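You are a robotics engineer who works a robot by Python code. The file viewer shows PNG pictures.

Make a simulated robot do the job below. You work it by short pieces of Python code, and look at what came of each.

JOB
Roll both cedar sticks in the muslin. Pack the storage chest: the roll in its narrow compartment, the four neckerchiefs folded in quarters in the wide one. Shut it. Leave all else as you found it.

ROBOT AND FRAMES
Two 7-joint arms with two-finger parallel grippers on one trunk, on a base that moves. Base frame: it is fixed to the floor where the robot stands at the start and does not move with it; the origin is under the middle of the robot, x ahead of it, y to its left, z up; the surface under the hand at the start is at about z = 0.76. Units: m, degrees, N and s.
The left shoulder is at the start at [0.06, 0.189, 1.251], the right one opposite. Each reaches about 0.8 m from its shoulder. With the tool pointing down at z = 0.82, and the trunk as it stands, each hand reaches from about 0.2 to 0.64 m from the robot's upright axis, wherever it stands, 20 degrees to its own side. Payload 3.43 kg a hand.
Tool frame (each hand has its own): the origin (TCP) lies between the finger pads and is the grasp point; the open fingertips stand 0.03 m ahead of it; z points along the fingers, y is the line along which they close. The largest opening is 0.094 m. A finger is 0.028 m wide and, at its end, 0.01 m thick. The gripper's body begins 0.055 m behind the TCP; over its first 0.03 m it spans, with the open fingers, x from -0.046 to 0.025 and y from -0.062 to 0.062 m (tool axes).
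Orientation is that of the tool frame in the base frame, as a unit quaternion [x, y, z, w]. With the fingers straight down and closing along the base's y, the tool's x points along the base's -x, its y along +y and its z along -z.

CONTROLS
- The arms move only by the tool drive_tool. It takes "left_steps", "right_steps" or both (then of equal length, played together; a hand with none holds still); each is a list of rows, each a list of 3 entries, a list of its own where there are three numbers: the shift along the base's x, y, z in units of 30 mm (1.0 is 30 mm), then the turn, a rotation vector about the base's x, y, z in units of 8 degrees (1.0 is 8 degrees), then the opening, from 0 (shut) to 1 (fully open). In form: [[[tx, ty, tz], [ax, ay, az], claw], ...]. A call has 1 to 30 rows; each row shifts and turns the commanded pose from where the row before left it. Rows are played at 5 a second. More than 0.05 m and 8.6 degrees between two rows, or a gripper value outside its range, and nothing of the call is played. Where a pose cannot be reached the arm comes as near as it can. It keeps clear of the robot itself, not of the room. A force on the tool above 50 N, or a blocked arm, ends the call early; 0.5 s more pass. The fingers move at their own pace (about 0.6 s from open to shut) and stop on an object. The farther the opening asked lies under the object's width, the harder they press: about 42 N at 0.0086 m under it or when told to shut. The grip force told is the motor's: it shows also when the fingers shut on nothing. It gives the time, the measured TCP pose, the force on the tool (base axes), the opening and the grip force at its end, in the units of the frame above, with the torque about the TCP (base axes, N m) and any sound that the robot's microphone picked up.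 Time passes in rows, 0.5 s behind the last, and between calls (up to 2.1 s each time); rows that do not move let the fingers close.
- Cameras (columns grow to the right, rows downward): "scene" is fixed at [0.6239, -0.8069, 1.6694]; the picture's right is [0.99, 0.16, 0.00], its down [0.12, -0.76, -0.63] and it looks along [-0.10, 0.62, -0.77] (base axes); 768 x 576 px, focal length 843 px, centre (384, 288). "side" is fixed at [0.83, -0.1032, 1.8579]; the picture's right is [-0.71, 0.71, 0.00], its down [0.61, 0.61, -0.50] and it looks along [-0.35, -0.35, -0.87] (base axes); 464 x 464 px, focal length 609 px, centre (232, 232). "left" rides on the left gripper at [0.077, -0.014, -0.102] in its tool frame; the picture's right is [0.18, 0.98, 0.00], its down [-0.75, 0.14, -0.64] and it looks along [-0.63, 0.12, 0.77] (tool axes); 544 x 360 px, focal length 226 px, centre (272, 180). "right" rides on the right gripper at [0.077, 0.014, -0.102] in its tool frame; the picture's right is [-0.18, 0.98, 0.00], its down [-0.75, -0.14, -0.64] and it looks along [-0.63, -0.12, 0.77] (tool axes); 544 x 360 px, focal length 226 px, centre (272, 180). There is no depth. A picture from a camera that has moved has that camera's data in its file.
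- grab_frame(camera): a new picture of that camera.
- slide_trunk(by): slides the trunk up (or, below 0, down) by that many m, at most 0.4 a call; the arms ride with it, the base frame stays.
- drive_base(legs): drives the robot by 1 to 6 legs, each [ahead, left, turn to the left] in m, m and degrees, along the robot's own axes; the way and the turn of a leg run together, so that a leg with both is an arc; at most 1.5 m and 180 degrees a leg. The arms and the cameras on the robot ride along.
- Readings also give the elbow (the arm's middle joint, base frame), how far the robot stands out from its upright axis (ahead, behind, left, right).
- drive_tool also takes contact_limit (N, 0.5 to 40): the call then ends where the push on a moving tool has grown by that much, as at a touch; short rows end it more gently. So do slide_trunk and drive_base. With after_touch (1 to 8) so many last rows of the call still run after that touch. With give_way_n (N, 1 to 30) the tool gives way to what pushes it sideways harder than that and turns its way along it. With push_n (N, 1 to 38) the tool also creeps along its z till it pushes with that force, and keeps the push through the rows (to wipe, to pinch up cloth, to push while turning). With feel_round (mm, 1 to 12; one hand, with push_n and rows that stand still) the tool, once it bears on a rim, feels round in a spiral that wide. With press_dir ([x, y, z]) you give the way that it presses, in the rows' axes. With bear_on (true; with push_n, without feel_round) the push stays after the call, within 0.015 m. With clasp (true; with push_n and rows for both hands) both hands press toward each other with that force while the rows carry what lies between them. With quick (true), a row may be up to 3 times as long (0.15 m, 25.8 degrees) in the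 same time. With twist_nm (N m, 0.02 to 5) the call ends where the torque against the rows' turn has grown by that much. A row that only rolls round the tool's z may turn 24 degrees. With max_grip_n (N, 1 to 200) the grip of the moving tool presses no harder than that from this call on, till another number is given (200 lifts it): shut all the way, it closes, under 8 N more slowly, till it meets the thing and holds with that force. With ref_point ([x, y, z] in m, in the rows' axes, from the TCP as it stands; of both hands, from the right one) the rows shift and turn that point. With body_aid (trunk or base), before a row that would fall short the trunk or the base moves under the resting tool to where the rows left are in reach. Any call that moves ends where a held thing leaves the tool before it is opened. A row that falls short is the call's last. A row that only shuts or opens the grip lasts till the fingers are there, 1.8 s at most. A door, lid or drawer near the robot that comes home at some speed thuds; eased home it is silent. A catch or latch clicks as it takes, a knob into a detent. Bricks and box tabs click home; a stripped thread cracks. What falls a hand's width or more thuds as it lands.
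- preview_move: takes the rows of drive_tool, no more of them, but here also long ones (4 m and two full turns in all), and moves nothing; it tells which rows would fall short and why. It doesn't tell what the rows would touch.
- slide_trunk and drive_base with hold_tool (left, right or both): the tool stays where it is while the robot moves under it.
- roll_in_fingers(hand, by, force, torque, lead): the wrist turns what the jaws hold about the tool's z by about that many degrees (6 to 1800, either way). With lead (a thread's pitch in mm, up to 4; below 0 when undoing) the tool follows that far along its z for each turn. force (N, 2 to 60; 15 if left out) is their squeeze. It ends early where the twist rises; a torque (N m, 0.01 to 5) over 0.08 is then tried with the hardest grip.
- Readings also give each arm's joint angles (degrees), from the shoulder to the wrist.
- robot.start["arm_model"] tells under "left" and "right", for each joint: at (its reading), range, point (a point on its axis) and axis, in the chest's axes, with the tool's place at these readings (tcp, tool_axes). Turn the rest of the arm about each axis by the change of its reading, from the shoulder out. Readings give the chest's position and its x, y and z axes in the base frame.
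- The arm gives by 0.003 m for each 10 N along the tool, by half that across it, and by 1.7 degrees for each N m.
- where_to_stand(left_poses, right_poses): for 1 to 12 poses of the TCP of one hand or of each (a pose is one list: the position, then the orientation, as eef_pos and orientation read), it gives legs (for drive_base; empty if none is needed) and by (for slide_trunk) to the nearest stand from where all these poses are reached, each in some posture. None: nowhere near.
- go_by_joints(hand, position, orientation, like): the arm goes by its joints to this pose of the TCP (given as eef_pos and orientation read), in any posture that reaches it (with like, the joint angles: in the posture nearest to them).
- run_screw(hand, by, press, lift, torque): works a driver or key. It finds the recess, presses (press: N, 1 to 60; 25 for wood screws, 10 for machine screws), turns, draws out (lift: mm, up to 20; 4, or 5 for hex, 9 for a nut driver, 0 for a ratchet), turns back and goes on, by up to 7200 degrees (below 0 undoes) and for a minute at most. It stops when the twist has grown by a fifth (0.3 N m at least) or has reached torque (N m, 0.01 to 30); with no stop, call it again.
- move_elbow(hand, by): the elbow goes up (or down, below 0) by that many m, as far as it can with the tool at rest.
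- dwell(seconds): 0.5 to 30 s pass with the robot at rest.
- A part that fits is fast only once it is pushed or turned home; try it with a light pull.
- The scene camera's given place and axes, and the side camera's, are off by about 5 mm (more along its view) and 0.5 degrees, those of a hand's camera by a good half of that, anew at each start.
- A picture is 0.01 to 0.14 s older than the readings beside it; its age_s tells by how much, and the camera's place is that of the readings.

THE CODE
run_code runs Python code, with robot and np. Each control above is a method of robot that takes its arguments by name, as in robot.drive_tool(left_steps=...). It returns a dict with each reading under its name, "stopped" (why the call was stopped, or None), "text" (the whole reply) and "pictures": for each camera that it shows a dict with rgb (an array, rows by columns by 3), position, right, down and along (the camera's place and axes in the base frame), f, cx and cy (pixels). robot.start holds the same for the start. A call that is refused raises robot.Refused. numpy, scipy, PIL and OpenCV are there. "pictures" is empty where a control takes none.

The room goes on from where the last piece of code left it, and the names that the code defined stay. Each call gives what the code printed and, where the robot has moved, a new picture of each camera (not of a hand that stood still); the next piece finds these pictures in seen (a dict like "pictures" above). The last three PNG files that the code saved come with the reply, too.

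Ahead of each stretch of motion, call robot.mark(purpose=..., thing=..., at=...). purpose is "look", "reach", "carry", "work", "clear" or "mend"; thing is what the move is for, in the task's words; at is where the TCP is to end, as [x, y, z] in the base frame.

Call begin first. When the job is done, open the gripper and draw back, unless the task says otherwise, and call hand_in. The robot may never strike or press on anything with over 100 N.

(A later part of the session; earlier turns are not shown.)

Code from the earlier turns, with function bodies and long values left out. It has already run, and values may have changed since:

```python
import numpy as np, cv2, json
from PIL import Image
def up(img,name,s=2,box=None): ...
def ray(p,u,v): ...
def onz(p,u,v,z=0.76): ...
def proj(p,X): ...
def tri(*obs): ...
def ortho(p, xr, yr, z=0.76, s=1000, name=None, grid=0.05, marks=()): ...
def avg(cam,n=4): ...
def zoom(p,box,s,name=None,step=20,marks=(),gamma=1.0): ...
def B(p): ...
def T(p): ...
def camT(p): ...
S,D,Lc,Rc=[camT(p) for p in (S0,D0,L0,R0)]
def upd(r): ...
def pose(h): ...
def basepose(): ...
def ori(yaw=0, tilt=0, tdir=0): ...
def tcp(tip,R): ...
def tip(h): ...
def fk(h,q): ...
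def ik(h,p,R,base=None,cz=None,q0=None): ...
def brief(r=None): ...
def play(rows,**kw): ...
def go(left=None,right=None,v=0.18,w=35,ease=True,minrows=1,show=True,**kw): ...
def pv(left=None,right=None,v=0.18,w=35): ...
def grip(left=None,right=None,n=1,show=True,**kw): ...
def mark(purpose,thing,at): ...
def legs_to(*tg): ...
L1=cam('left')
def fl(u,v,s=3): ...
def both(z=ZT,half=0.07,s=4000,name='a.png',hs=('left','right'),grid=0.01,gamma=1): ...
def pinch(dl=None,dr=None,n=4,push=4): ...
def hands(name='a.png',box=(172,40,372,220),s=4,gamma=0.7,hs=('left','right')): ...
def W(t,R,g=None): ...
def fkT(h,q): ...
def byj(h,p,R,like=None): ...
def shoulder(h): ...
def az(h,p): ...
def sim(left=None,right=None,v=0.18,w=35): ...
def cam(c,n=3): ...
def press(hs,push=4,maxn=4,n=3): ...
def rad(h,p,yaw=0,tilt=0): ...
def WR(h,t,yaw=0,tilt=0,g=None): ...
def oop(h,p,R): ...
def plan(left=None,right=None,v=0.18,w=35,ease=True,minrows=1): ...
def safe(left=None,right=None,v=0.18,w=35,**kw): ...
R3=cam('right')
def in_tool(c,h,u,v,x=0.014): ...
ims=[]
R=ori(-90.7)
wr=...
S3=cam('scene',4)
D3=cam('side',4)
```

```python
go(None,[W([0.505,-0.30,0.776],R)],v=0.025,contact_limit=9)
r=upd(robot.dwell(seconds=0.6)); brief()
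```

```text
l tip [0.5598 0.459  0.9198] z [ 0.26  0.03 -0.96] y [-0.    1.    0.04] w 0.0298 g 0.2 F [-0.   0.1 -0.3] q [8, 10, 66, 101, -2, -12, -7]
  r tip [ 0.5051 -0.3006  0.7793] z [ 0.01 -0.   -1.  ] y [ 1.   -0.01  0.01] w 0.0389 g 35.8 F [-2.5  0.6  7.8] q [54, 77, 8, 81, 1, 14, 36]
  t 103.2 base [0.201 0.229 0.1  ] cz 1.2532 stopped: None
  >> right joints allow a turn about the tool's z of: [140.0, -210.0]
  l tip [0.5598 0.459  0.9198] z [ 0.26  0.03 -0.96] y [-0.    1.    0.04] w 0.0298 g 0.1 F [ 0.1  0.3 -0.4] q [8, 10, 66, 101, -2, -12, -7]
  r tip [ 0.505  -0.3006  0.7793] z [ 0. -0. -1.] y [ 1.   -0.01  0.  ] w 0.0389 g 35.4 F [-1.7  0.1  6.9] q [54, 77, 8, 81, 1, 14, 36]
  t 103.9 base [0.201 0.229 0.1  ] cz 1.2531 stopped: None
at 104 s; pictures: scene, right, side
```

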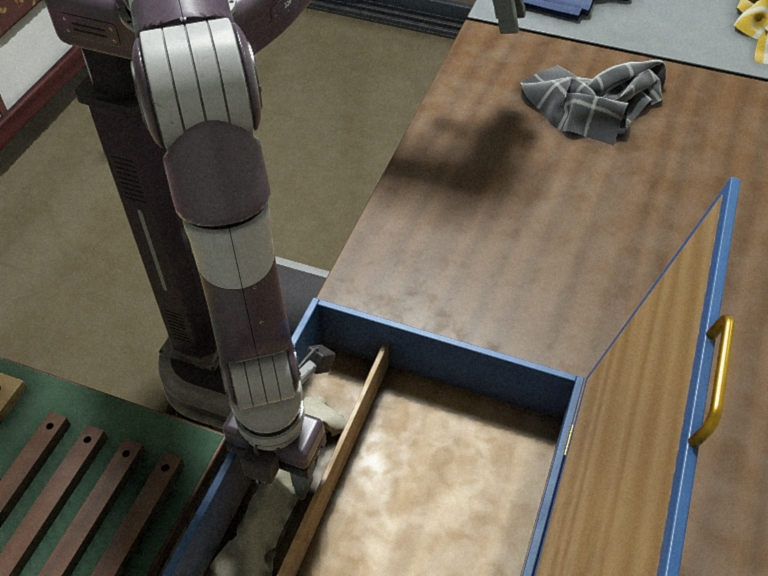

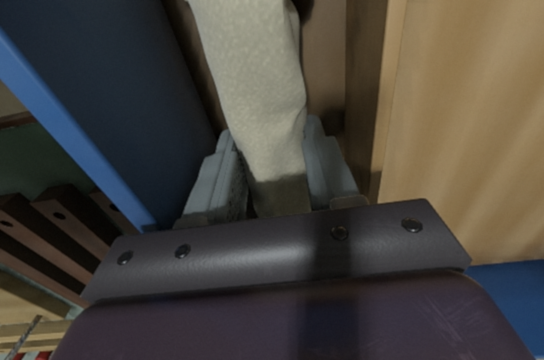

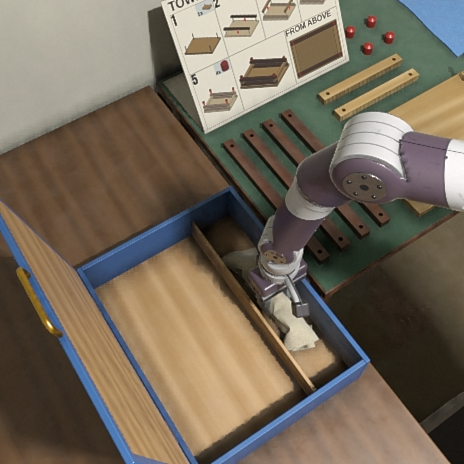

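```python
mark('clear','muslin roll',[0.55,-0.10,0.99])
grip(right=0.049,show=False)
safe(None,[W([0.5055,-0.30,0.82],R),W([0.506,-0.298,0.88],R),W([0.52,-0.24,0.94],ori(-80))],v=[0.06,0.12,0.15])
R3=cam('right'); S3=cam('scene',4); D3=cam('side',4)
ims=[ortho(c,(0.44,0.58),(-0.47,-0.13),z=0.785,s=3500,grid=0.02) for c in (R3,S3,D3)]
Image.fromarray(np.vstack(ims)).save('a.png')
```

```text
l tip [0.5601 0.4587 0.9197] z [ 0.26  0.03 -0.96] y [-0.    1.    0.04] w 0.0298 g 0.2 F [ 0.1  0.1 -0.3] q [8, 9, 66, 101, -2, -12, -7]
  r tip [ 0.5206 -0.2385  0.9368] z [-0.  0. -1.] y [ 0.99  0.17 -0.  ] w 0.0487 g 0.1 F [ 0.   0.3 -0.1] q [47, 46, 10, 107, 0, 17, 33]
  t 108.7 base [0.201 0.229 0.1  ] cz 1.2528 stopped: None
  >> right joints allow a turn about the tool's z of: [140.0, -200.0]
at 109 s; pictures: scene, right, side, a.png
```

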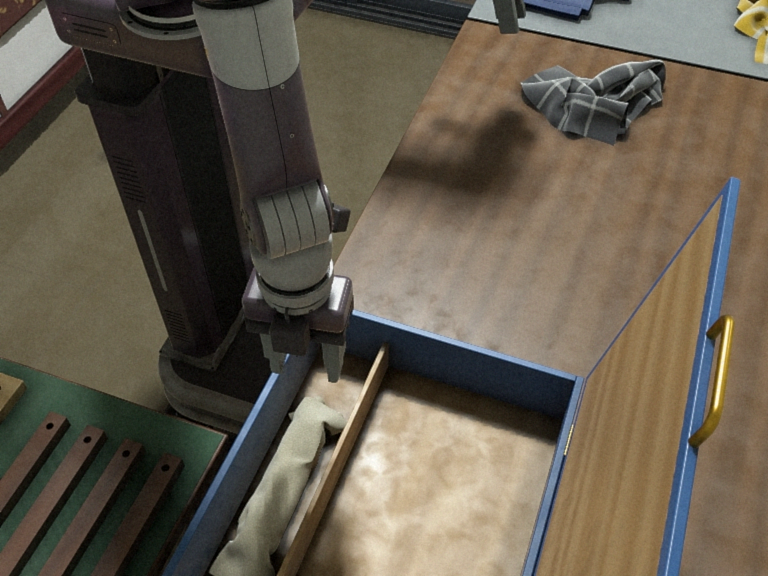

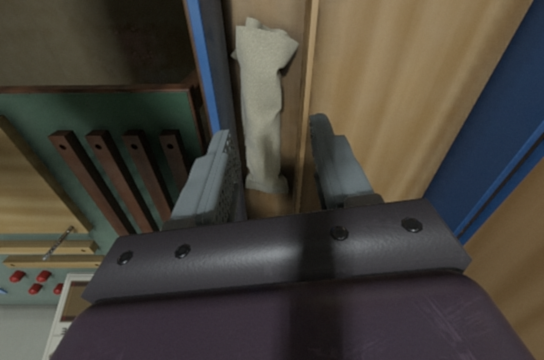

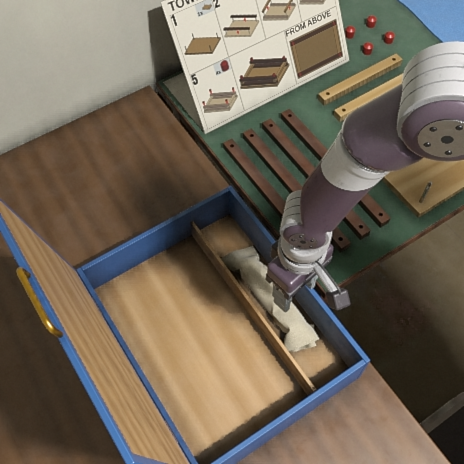

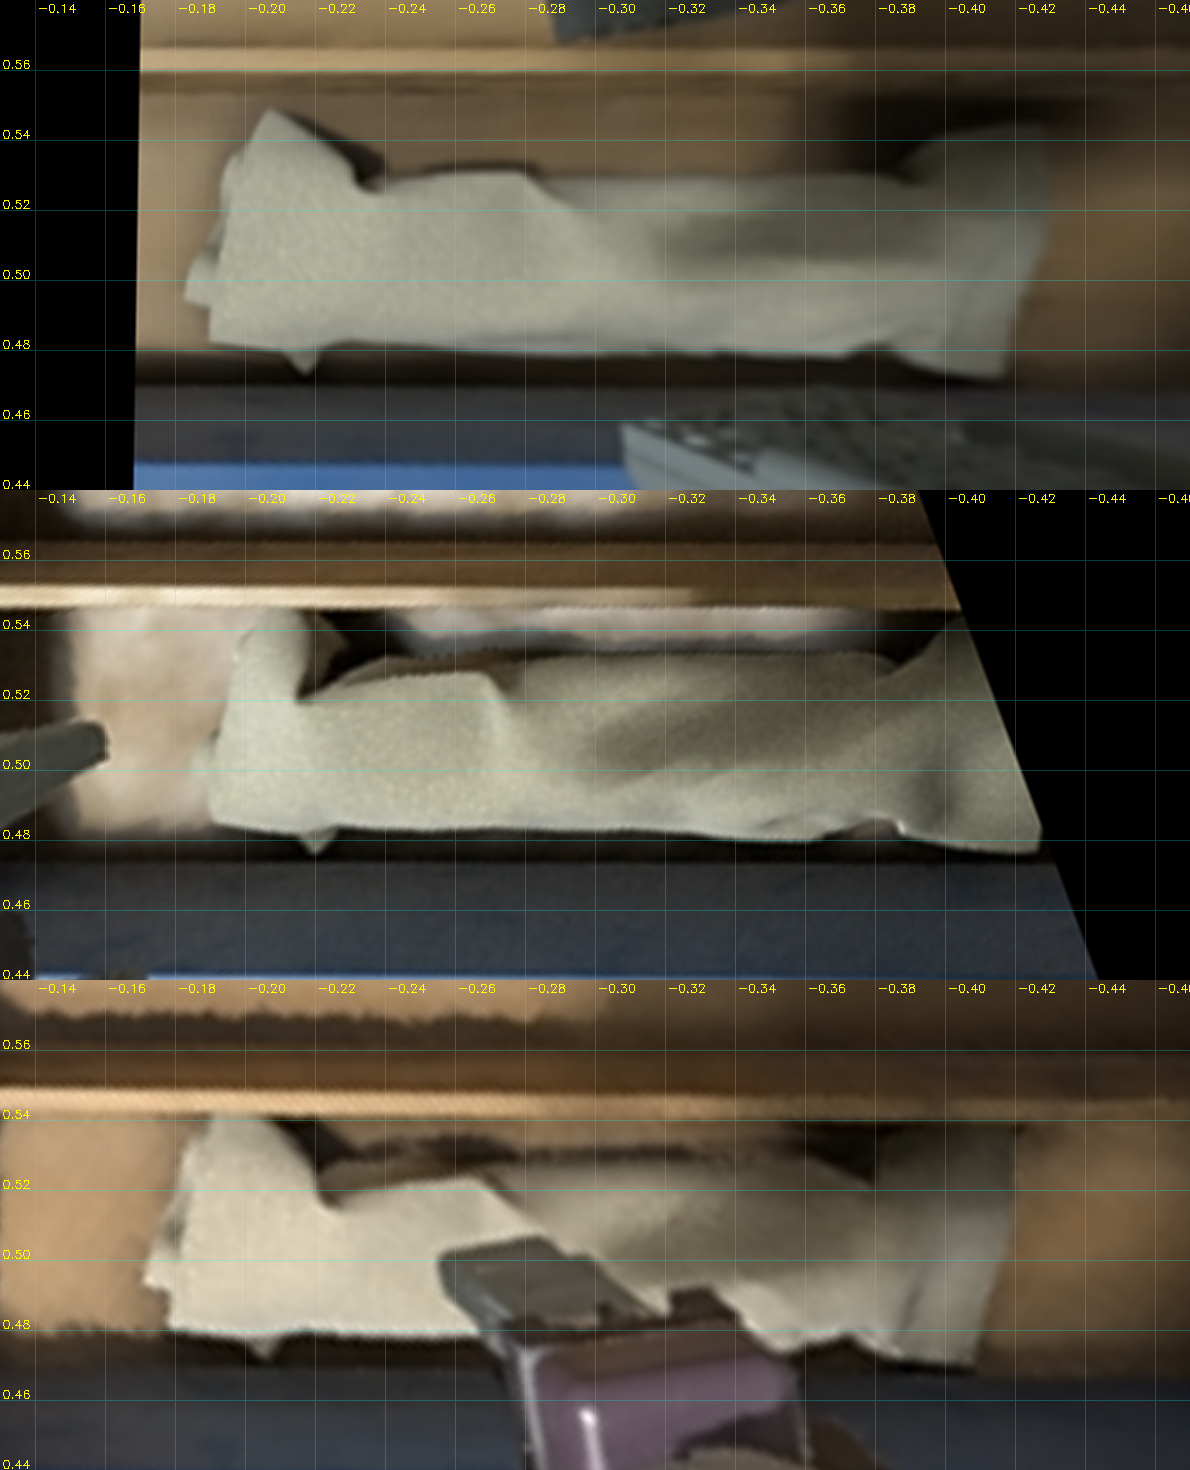

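```python
S3=cam('scene',10); D3=cam('side',10)
a=zoom(S3,(230,385,360,525),6,gamma=0.6); b=zoom(D3,(210,235,330,355),7,gamma=0.6)
Image.fromarray(np.hstack([a,b])).save('a.png')
zoom(S3,(510,50,680,150),9,'b.png',gamma=0.7,step=10)
L4=cam('left',8); zoom(L4,(220,50,380,190),8,'c.png',gamma=0.8,step=10)
```

```text
at 109 s; pictures: a.png, b.png, c.png
```

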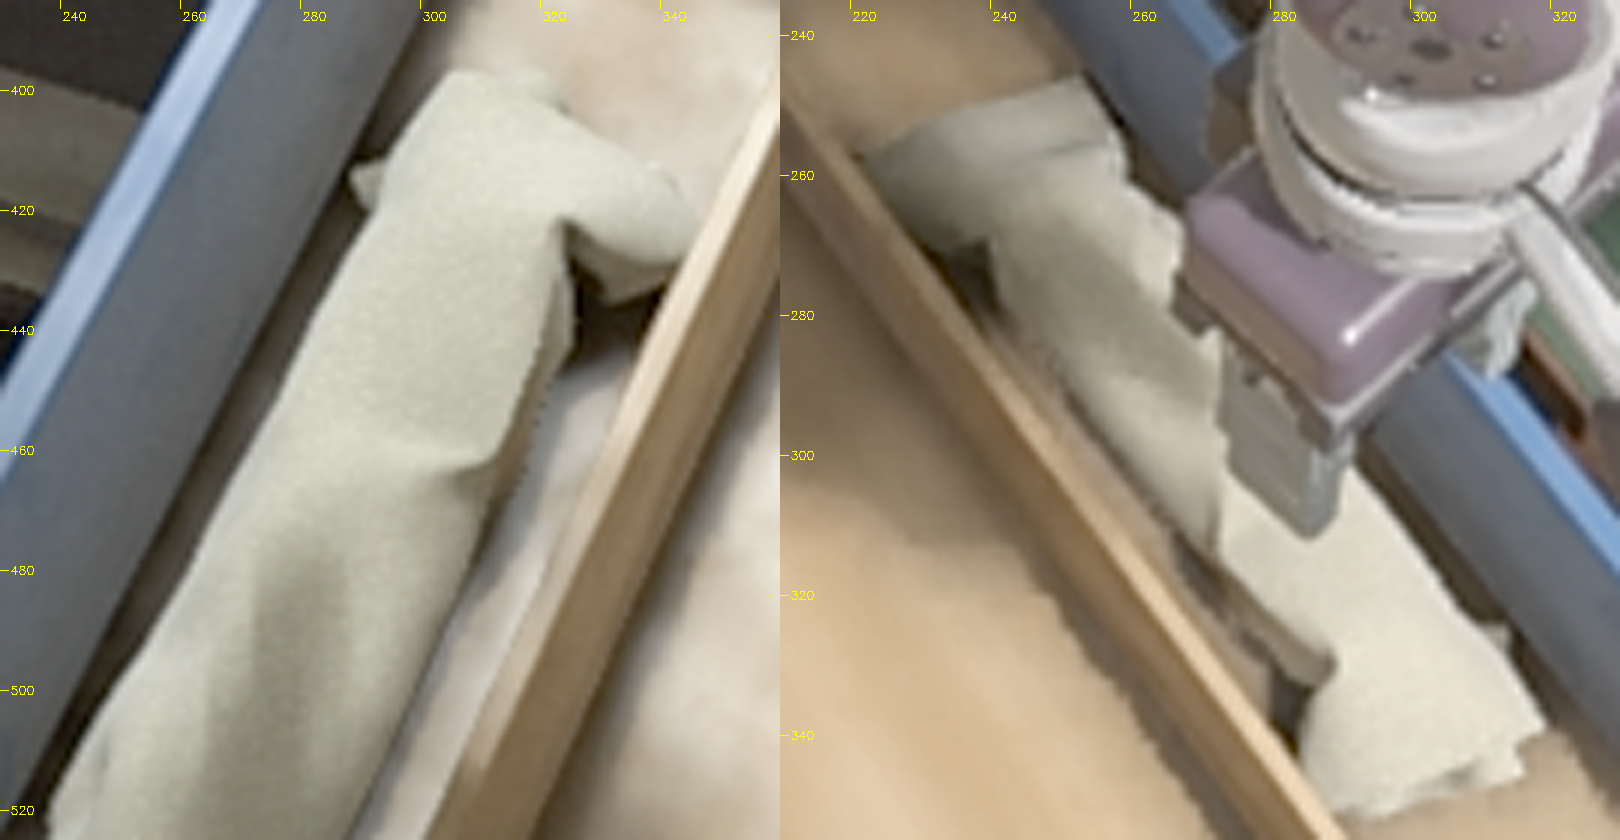

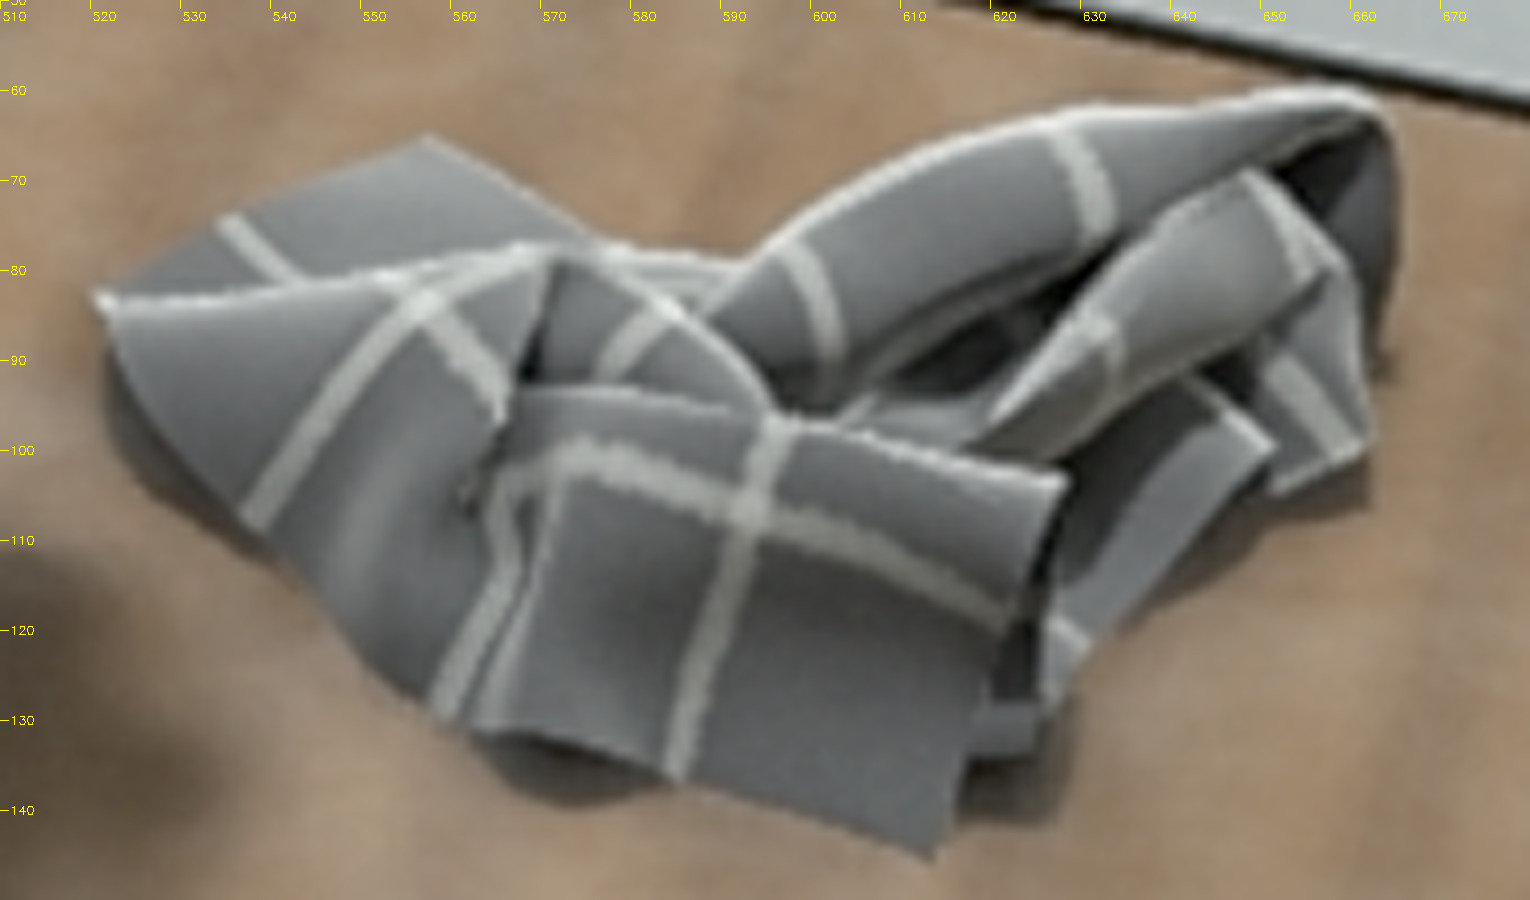

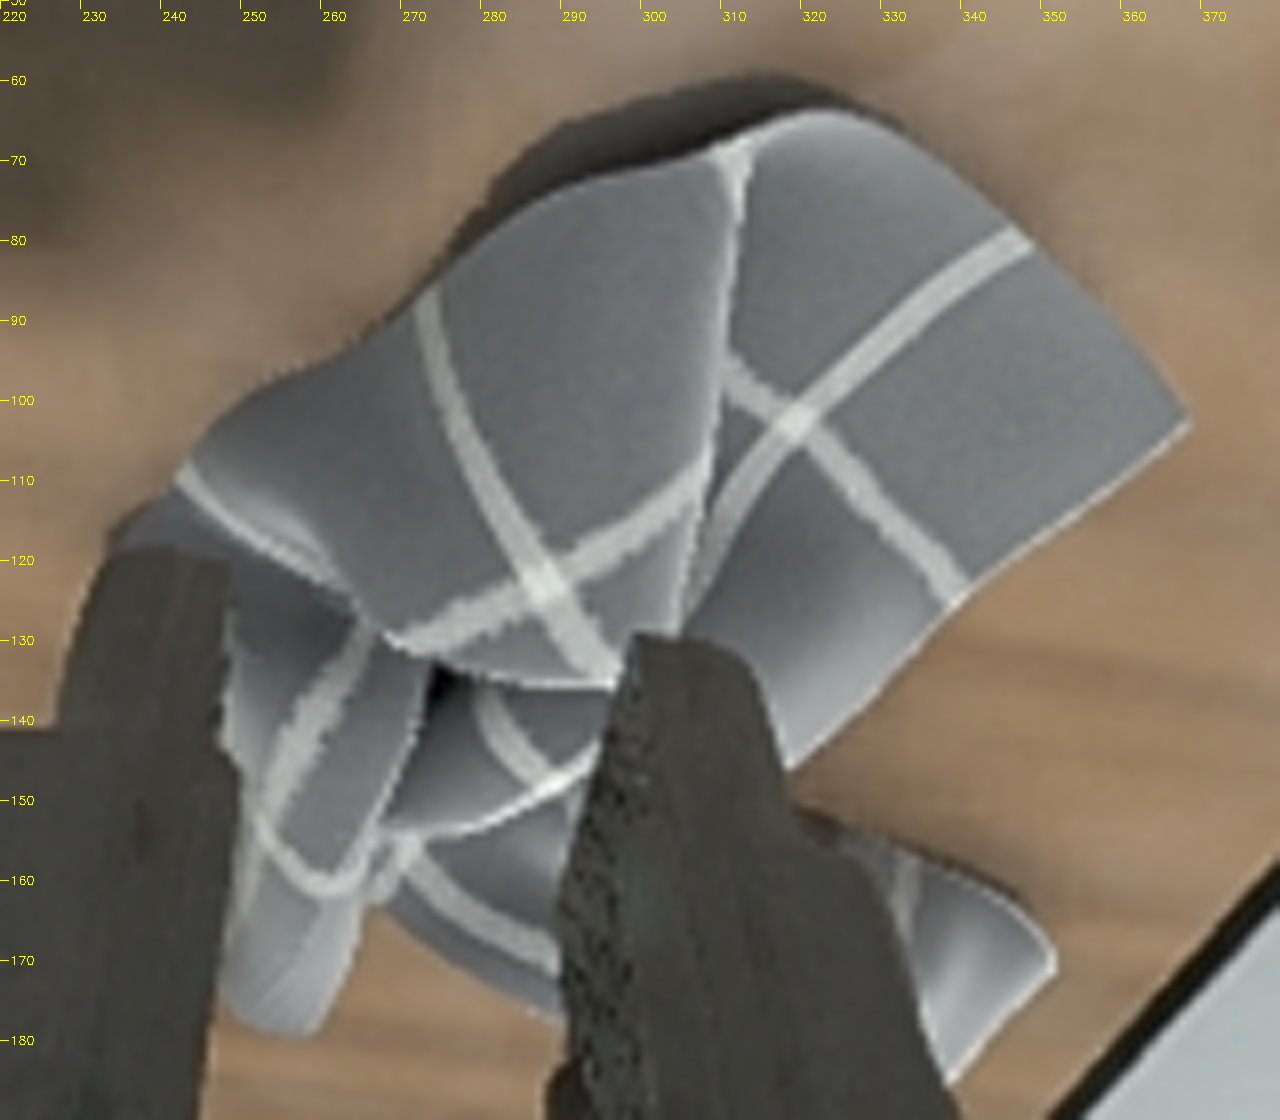

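```python
print('A',tri((S3,557.5,65),(L4,368.5,103)))
print('B',tri((S3,614,145),(L1,354,73)))
mark('reach','grey neckerchief',[0.62,0.60,0.80])
r=upd(robot.drive_base(legs=legs_to([0.25,0.35,0]))); brief()
wl=[WR('left',[0.605,0.585,0.88],-20,7,0.032),WR('left',[0.612,0.59,0.815],-38,0,0.032)]
wr=[WR('right',[0.66,0.16,0.93],5,0,0.035),WR('right',[0.735,0.425,0.83],90,0,0.032)]
sim(wl,wr,w=42); pv(wl,wr,w=42)
```

```text
A (array([0.6204, 0.6026, 0.7623]), [0.002, 0.002])
B (array([0.7515, 0.4236, 0.765 ]), [0.003, 0.003])
  l tip [0.6103 0.5784 0.9192] z [ 0.26  0.03 -0.96] y [0.   1.   0.03] w 0.0298 g 0.0 F [ 0.2  0.  -0.3] q [9, 10, 66, 101, -2, -12, -7]
  r tip [ 0.5683 -0.119   0.9369] z [-0.  0. -1.] y [ 0.99  0.17 -0.  ] w 0.0487 g 0.0 F [-0.   0.2  0. ] q [47, 46, 10, 107, 0, 17, 33]
  t 110.4 base [0.25  0.348 0.   ] cz 1.253 stopped: None
left [(-1, -10, -11), (0, -8, -15), (0, -7, -19), (0, -5, -23), (1, -4, -28), (2, -3, -32), (2, -2, -37), (3, -1, -41), (-3, 1, -39), (-1, 3, -44), (-1, 4, -47)]
right [(0, 15, 27), (0, 11, 19), (0, 10, 12), (0, 9, 6), (0, 10, -1), (0, 13, -9), (0, 15, -18), (0, 19, -27), (0, 23, -38), (0, 29, -49), (0, 35, -58)]
22 rows: every row is in reach
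at 110 s; pictures: scene, right, left, side
```

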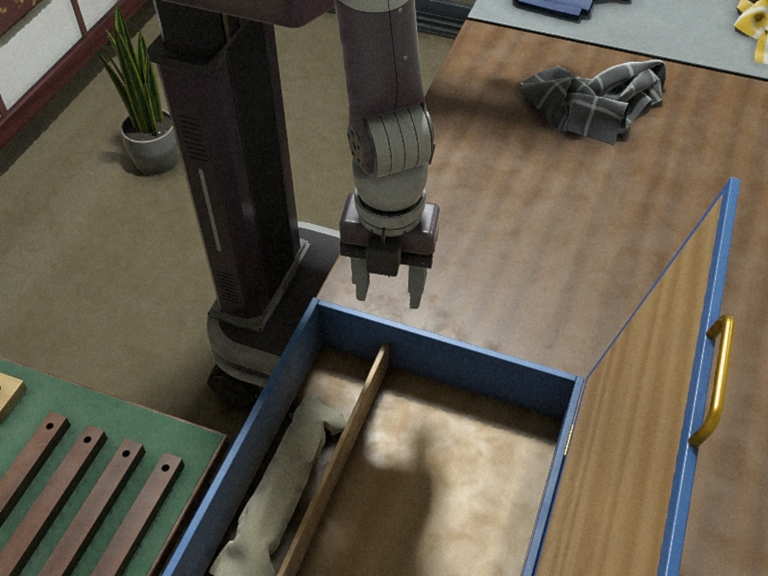

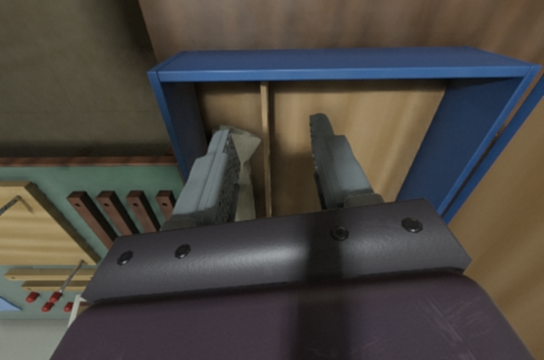

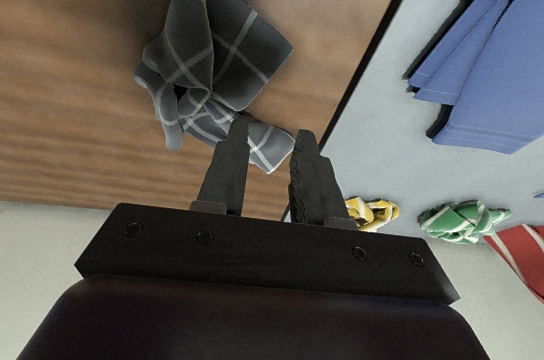

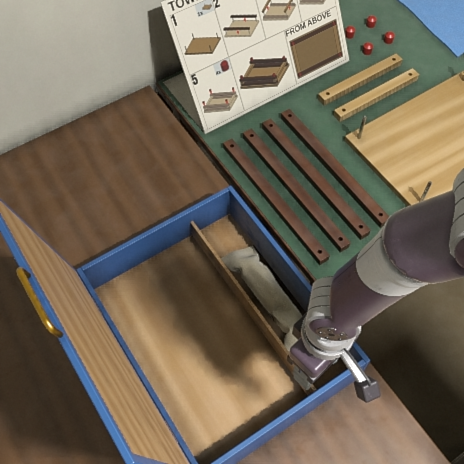

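```python
mark('reach','grey neckerchief corners',[0.612,0.59,0.79])
safe(wl,wr,w=42)
both(z=0.763,half=0.08,s=4500,gamma=0.7)
```

```text
l tip [0.6111 0.5905 0.8153] z [-0. -0. -1.] y [ 0.61  0.79 -0.  ] w 0.0298 g 0.1 F [0.3 0.2 0.2] q [10, 48, 42, 91, -4, -2, -44]
  r tip [0.7345 0.4243 0.8299] z [ 0.  0. -1.] y [-1. -0.  0.] w 0.0317 g 0.0 F [-0.2  0.3  0.1] q [-32, 80, 2, 64, 0, 34, -58]
  t 115.9 base [ 0.25   0.348 -0.1  ] cz 1.2529 stopped: None
  >> left joints allow a turn about the tool's z of: [280.0, -360.0] | right joints allow a turn about the tool's z of: [230.0, -110.0]
at 116 s; pictures: scene, right, left, side, a.png
```

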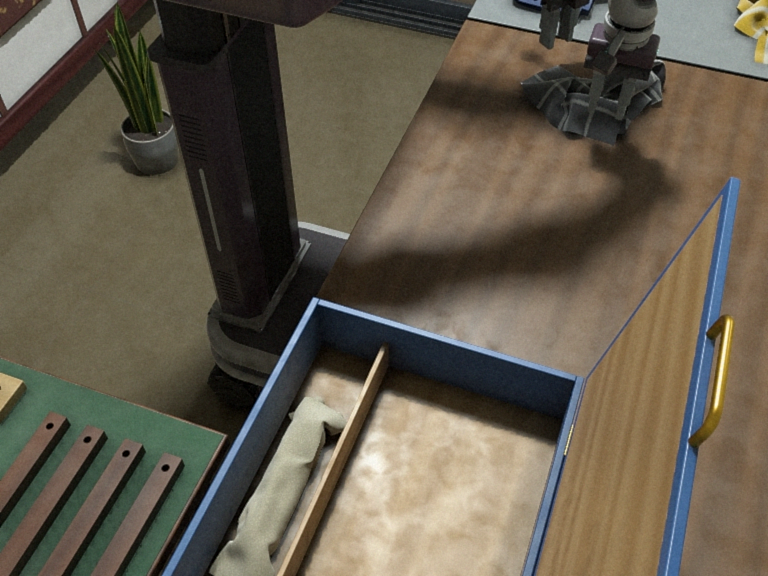

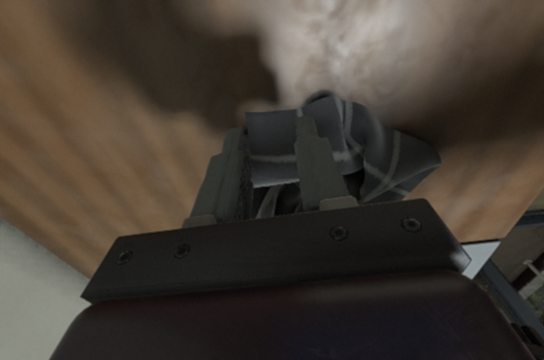

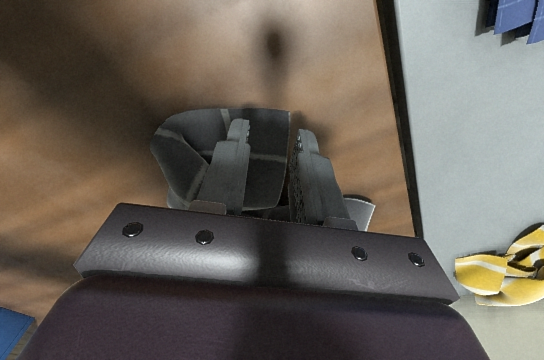

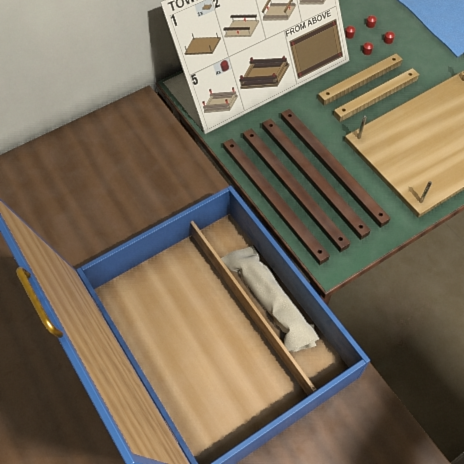

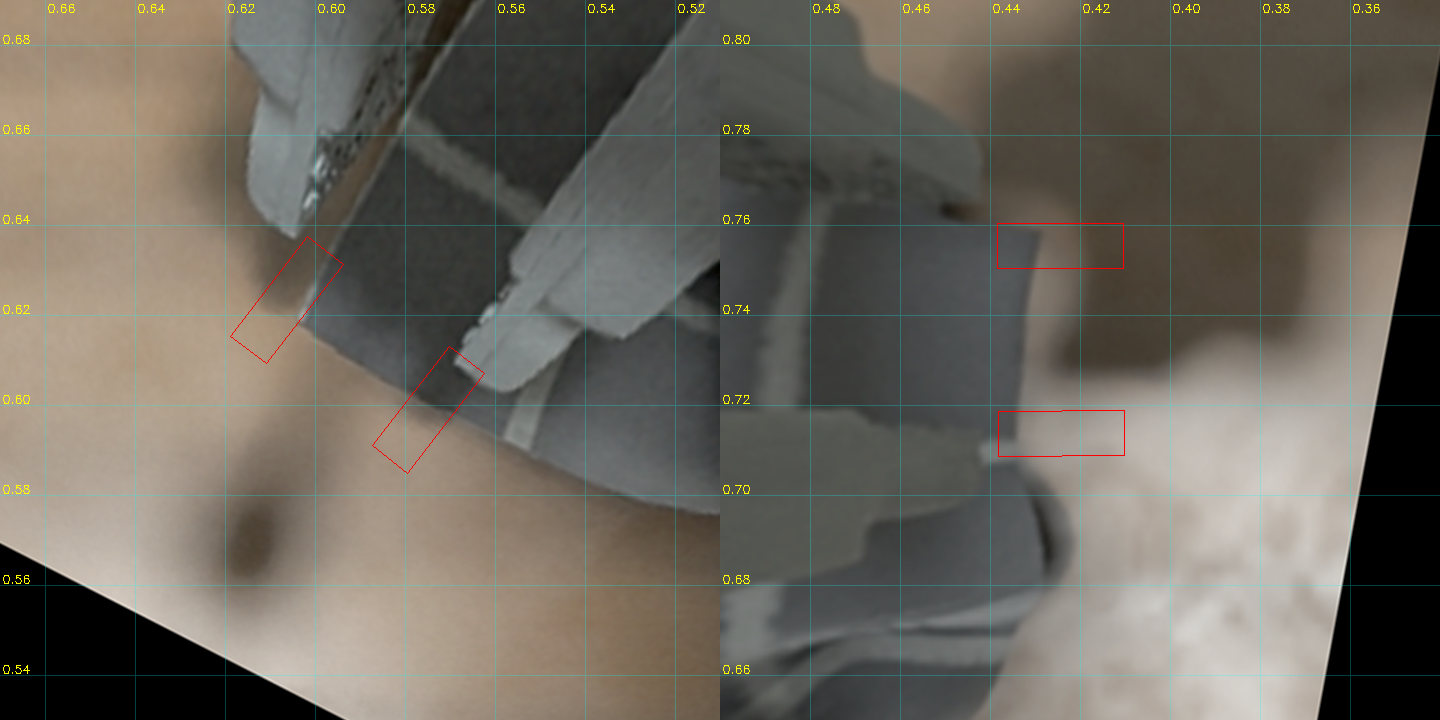

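```python
def dirv(a): return np.array([np.cos(np.radians(a)),np.sin(np.radians(a)),0.])
def cpos(c,e,n,op=0.032,cover=0.016,inset=0.006): 
    return np.r_[c[0],c[1],0]+dirv(e)*(op/2+inset)+dirv(n)*(cover-0.014)
def Z(p,z): return np.array([p[0],p[1],z])
pa=cpos([0.618,0.604],-120,-30); pb=cpos([0.759,0.4285],173,83)
print(pa,pb)
safe([W(Z(pa,0.785),ori(-30),0.032),W(Z(pa,0.764),ori(-30),0.032)],[W(Z(pb,0.79),ori(83),0.032),W(Z(pb,0.768),ori(83),0.032)],v=[0.1,0.06],show=False)
press(['left','right'])
mark('work','grey neckerchief corners',Z(pa,0.79))
pinch(dirv(-120)*0.006,dirv(173)*0.006)
hands(gamma=0.55)
```

```text
[0.6087 0.5839 0.    ] [0.7374 0.4332 0.    ]
  press [np.float64(0.1), np.float64(3.8)] [np.float64(0.7611), np.float64(0.7653)]
  press [np.float64(3.8), np.float64(3.0)] [np.float64(0.7606), np.float64(0.7653)]
  l tip [0.6065 0.5784 0.7605] z [ 0.  0. -1.] y [0.5  0.87 0.  ] w 0.0 g 3.9 F [0.3 1.  3.2] q [8, 59, 42, 83, 0, -5, -38]
  r tip [0.732  0.4338 0.7651] z [ 0.  0. -1.] y [-0.99  0.13  0.  ] w 0.0 g 24.6 F [ 0.6 -0.4  5.6] q [-33, 94, 0, 50, 0, 36, -50]
  t 120.6 base [ 0.25   0.348 -0.1  ] cz 1.2532 stopped: None
  >> left joints allow a turn about the tool's z of: [290.0, -360.0] | right joints allow a turn about the tool's z of: [220.0, -120.0]
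at 121 s; pictures: scene, right, left, side, a.png
```

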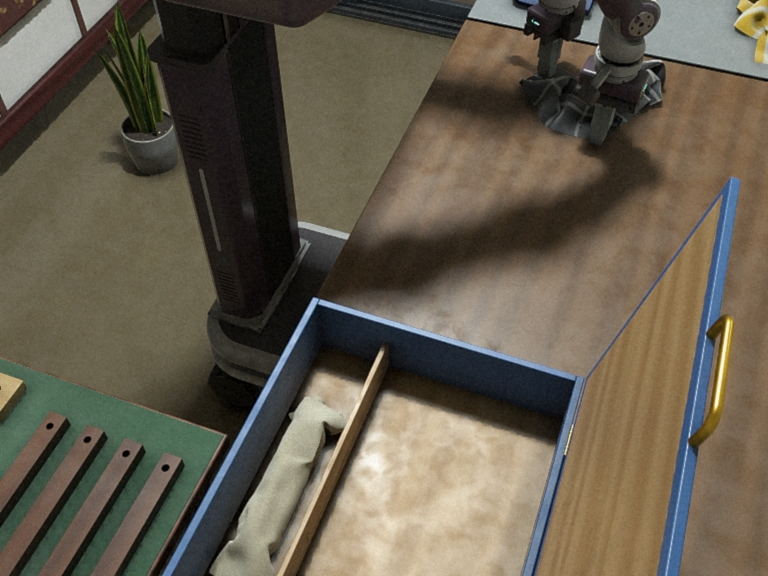

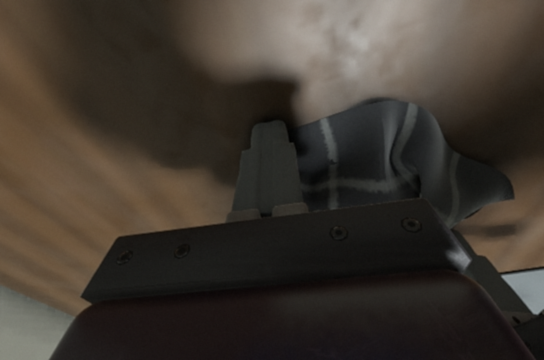

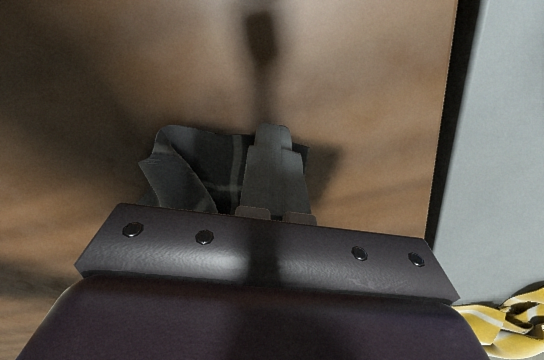

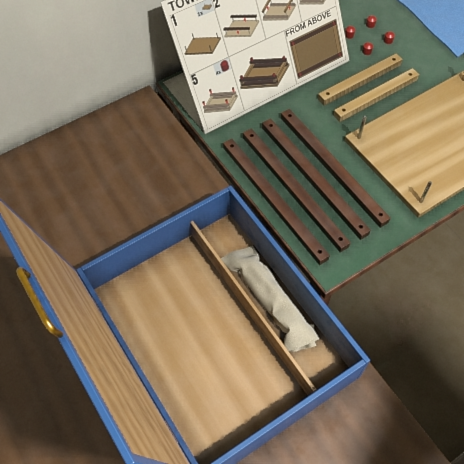

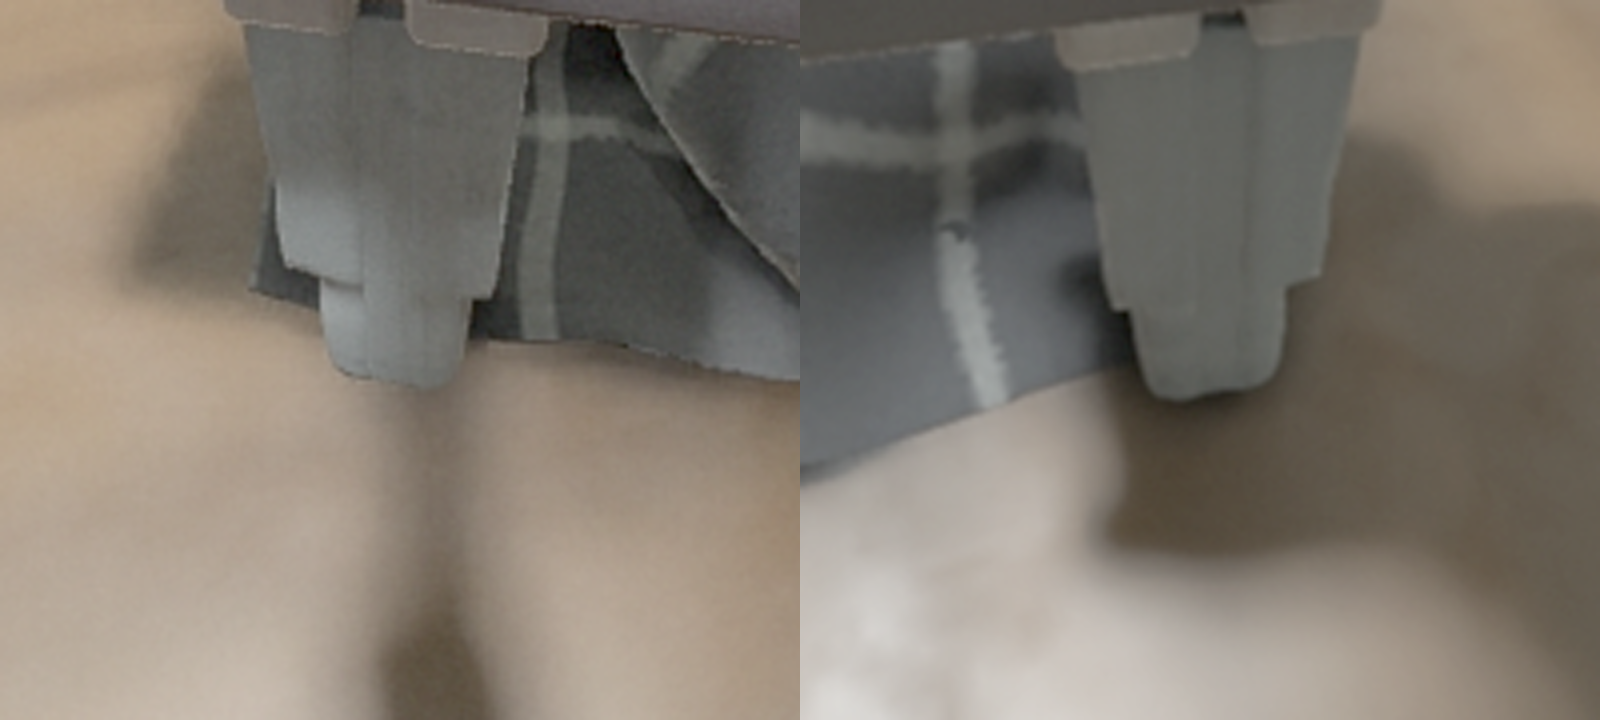

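```python
mark('mend','grey neckerchief corners',tip('left')+[0,0,0.055])
safe([W(tip('left')+[0,0,0.008],ori(-30),0.004),W(tip('left')+[0.003,0.002,0.025],ori(-30),0.042)],[W(tip('right')+[0,0,0.008],ori(83),0.004),W(tip('right')+[-0.008,0.002,0.025],ori(83),0.042)],v=0.06)
both(z=0.762,half=0.06,s=6000,gamma=0.6)
```

```text
l tip [0.6091 0.5808 0.784 ] z [ 0. -0. -1.] y [ 0.5   0.87 -0.  ] w 0.0422 g 0.0 F [ 0.1  0.1 -0.5] q [9, 54, 42, 87, -1, -4, -38]
  r tip [0.7234 0.435  0.789 ] z [ 0. -0. -1.] y [-0.99  0.12 -0.  ] w 0.042 g 0.0 F [-0.1  0.1  0. ] q [-34, 86, 2, 58, 0, 33, -49]
  t 121.7 base [ 0.25   0.348 -0.1  ] cz 1.253 stopped: None
  >> left joints allow a turn about the tool's z of: [290.0, -360.0] | right joints allow a turn about the tool's z of: [220.0, -120.0]
at 122 s; pictures: scene, right, left, side, a.png
```

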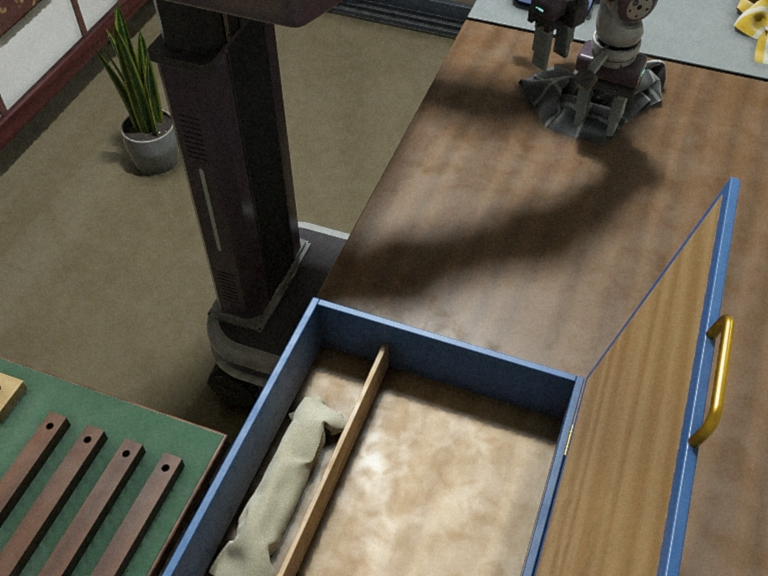

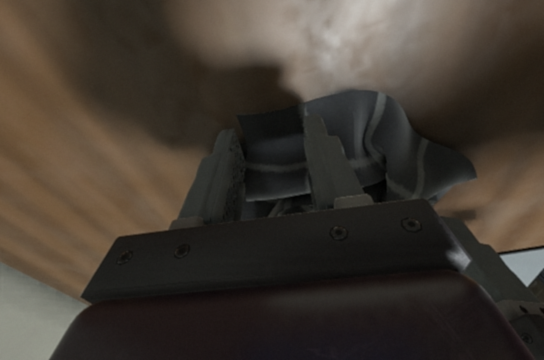

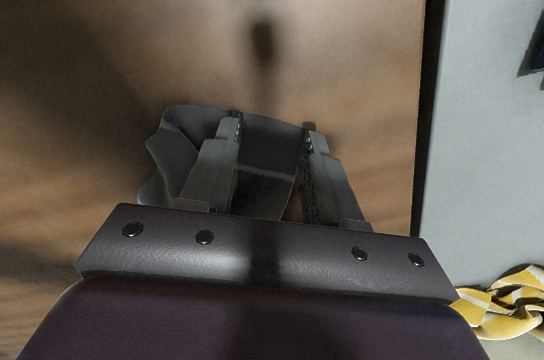

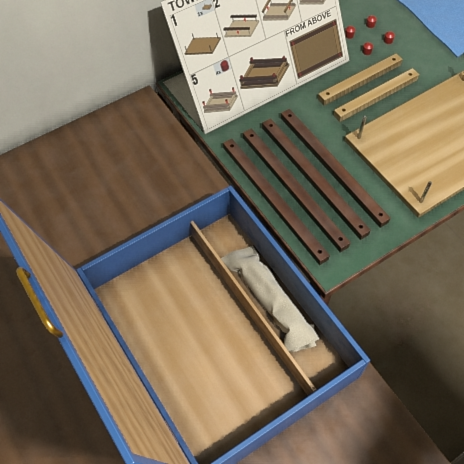

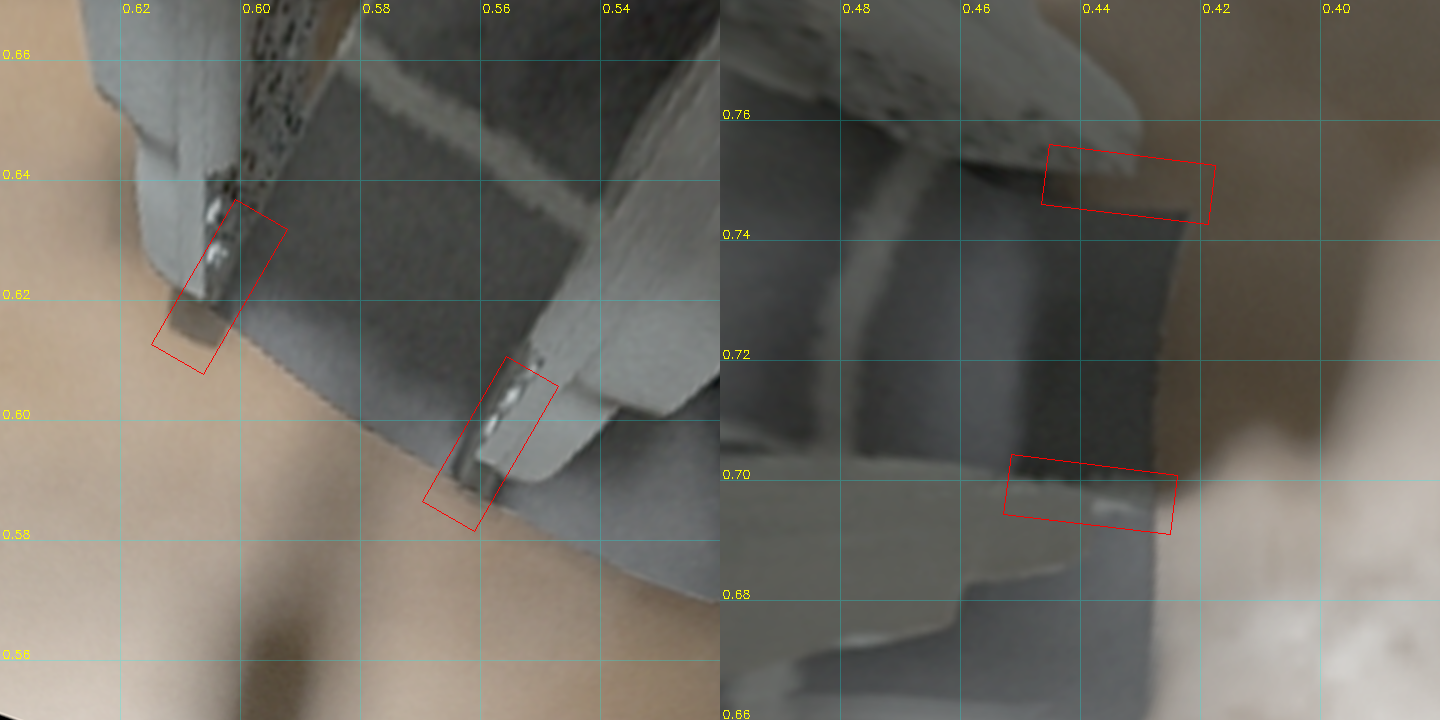

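```python
pa=cpos([0.619,0.605],-120,-30,0.042,0.022,0.011); pb=cpos([0.745,0.422],173,83,0.042,0.022,0.011)
print(pa,pb)
safe([W(Z(pa,0.774),ori(-30),0.042),W(Z(pa,0.7615),ori(-30),0.042)],[W(Z(pb,0.778),ori(83),0.042),W(Z(pb,0.7665),ori(83),0.042)],v=0.05,show=False)
press(['left','right'],push=10)
pinch(np.zeros(3),np.zeros(3),push=10)
hands(gamma=0.55)
```

```text
[0.6099 0.5733 0.    ] [0.7142 0.4338 0.    ]
  press [np.float64(12.2), np.float64(9.7)] [np.float64(0.7603), np.float64(0.7648)]
  l tip [0.6099 0.5733 0.7602] z [ 0.  0. -1.] y [0.5  0.87 0.  ] w 0.0021 g 16.0 F [-0.  -0.9  8.3] q [7, 59, 42, 82, 0, -4, -37]
  r tip [0.7158 0.4352 0.7645] z [ 0.01  0.01 -1.  ] y [-0.99  0.12 -0.  ] w 0.0027 g 4.7 F [-0.1  0.4 10.9] q [-34, 90, 3, 55, 1, 32, -50]
  t 132.3 base [ 0.25   0.348 -0.1  ] cz 1.2529 stopped: None
  >> left joints allow a turn about the tool's z of: [300.0, -360.0] | right joints allow a turn about the tool's z of: [220.0, -120.0]
at 132 s; pictures: scene, right, left, side, a.png
```

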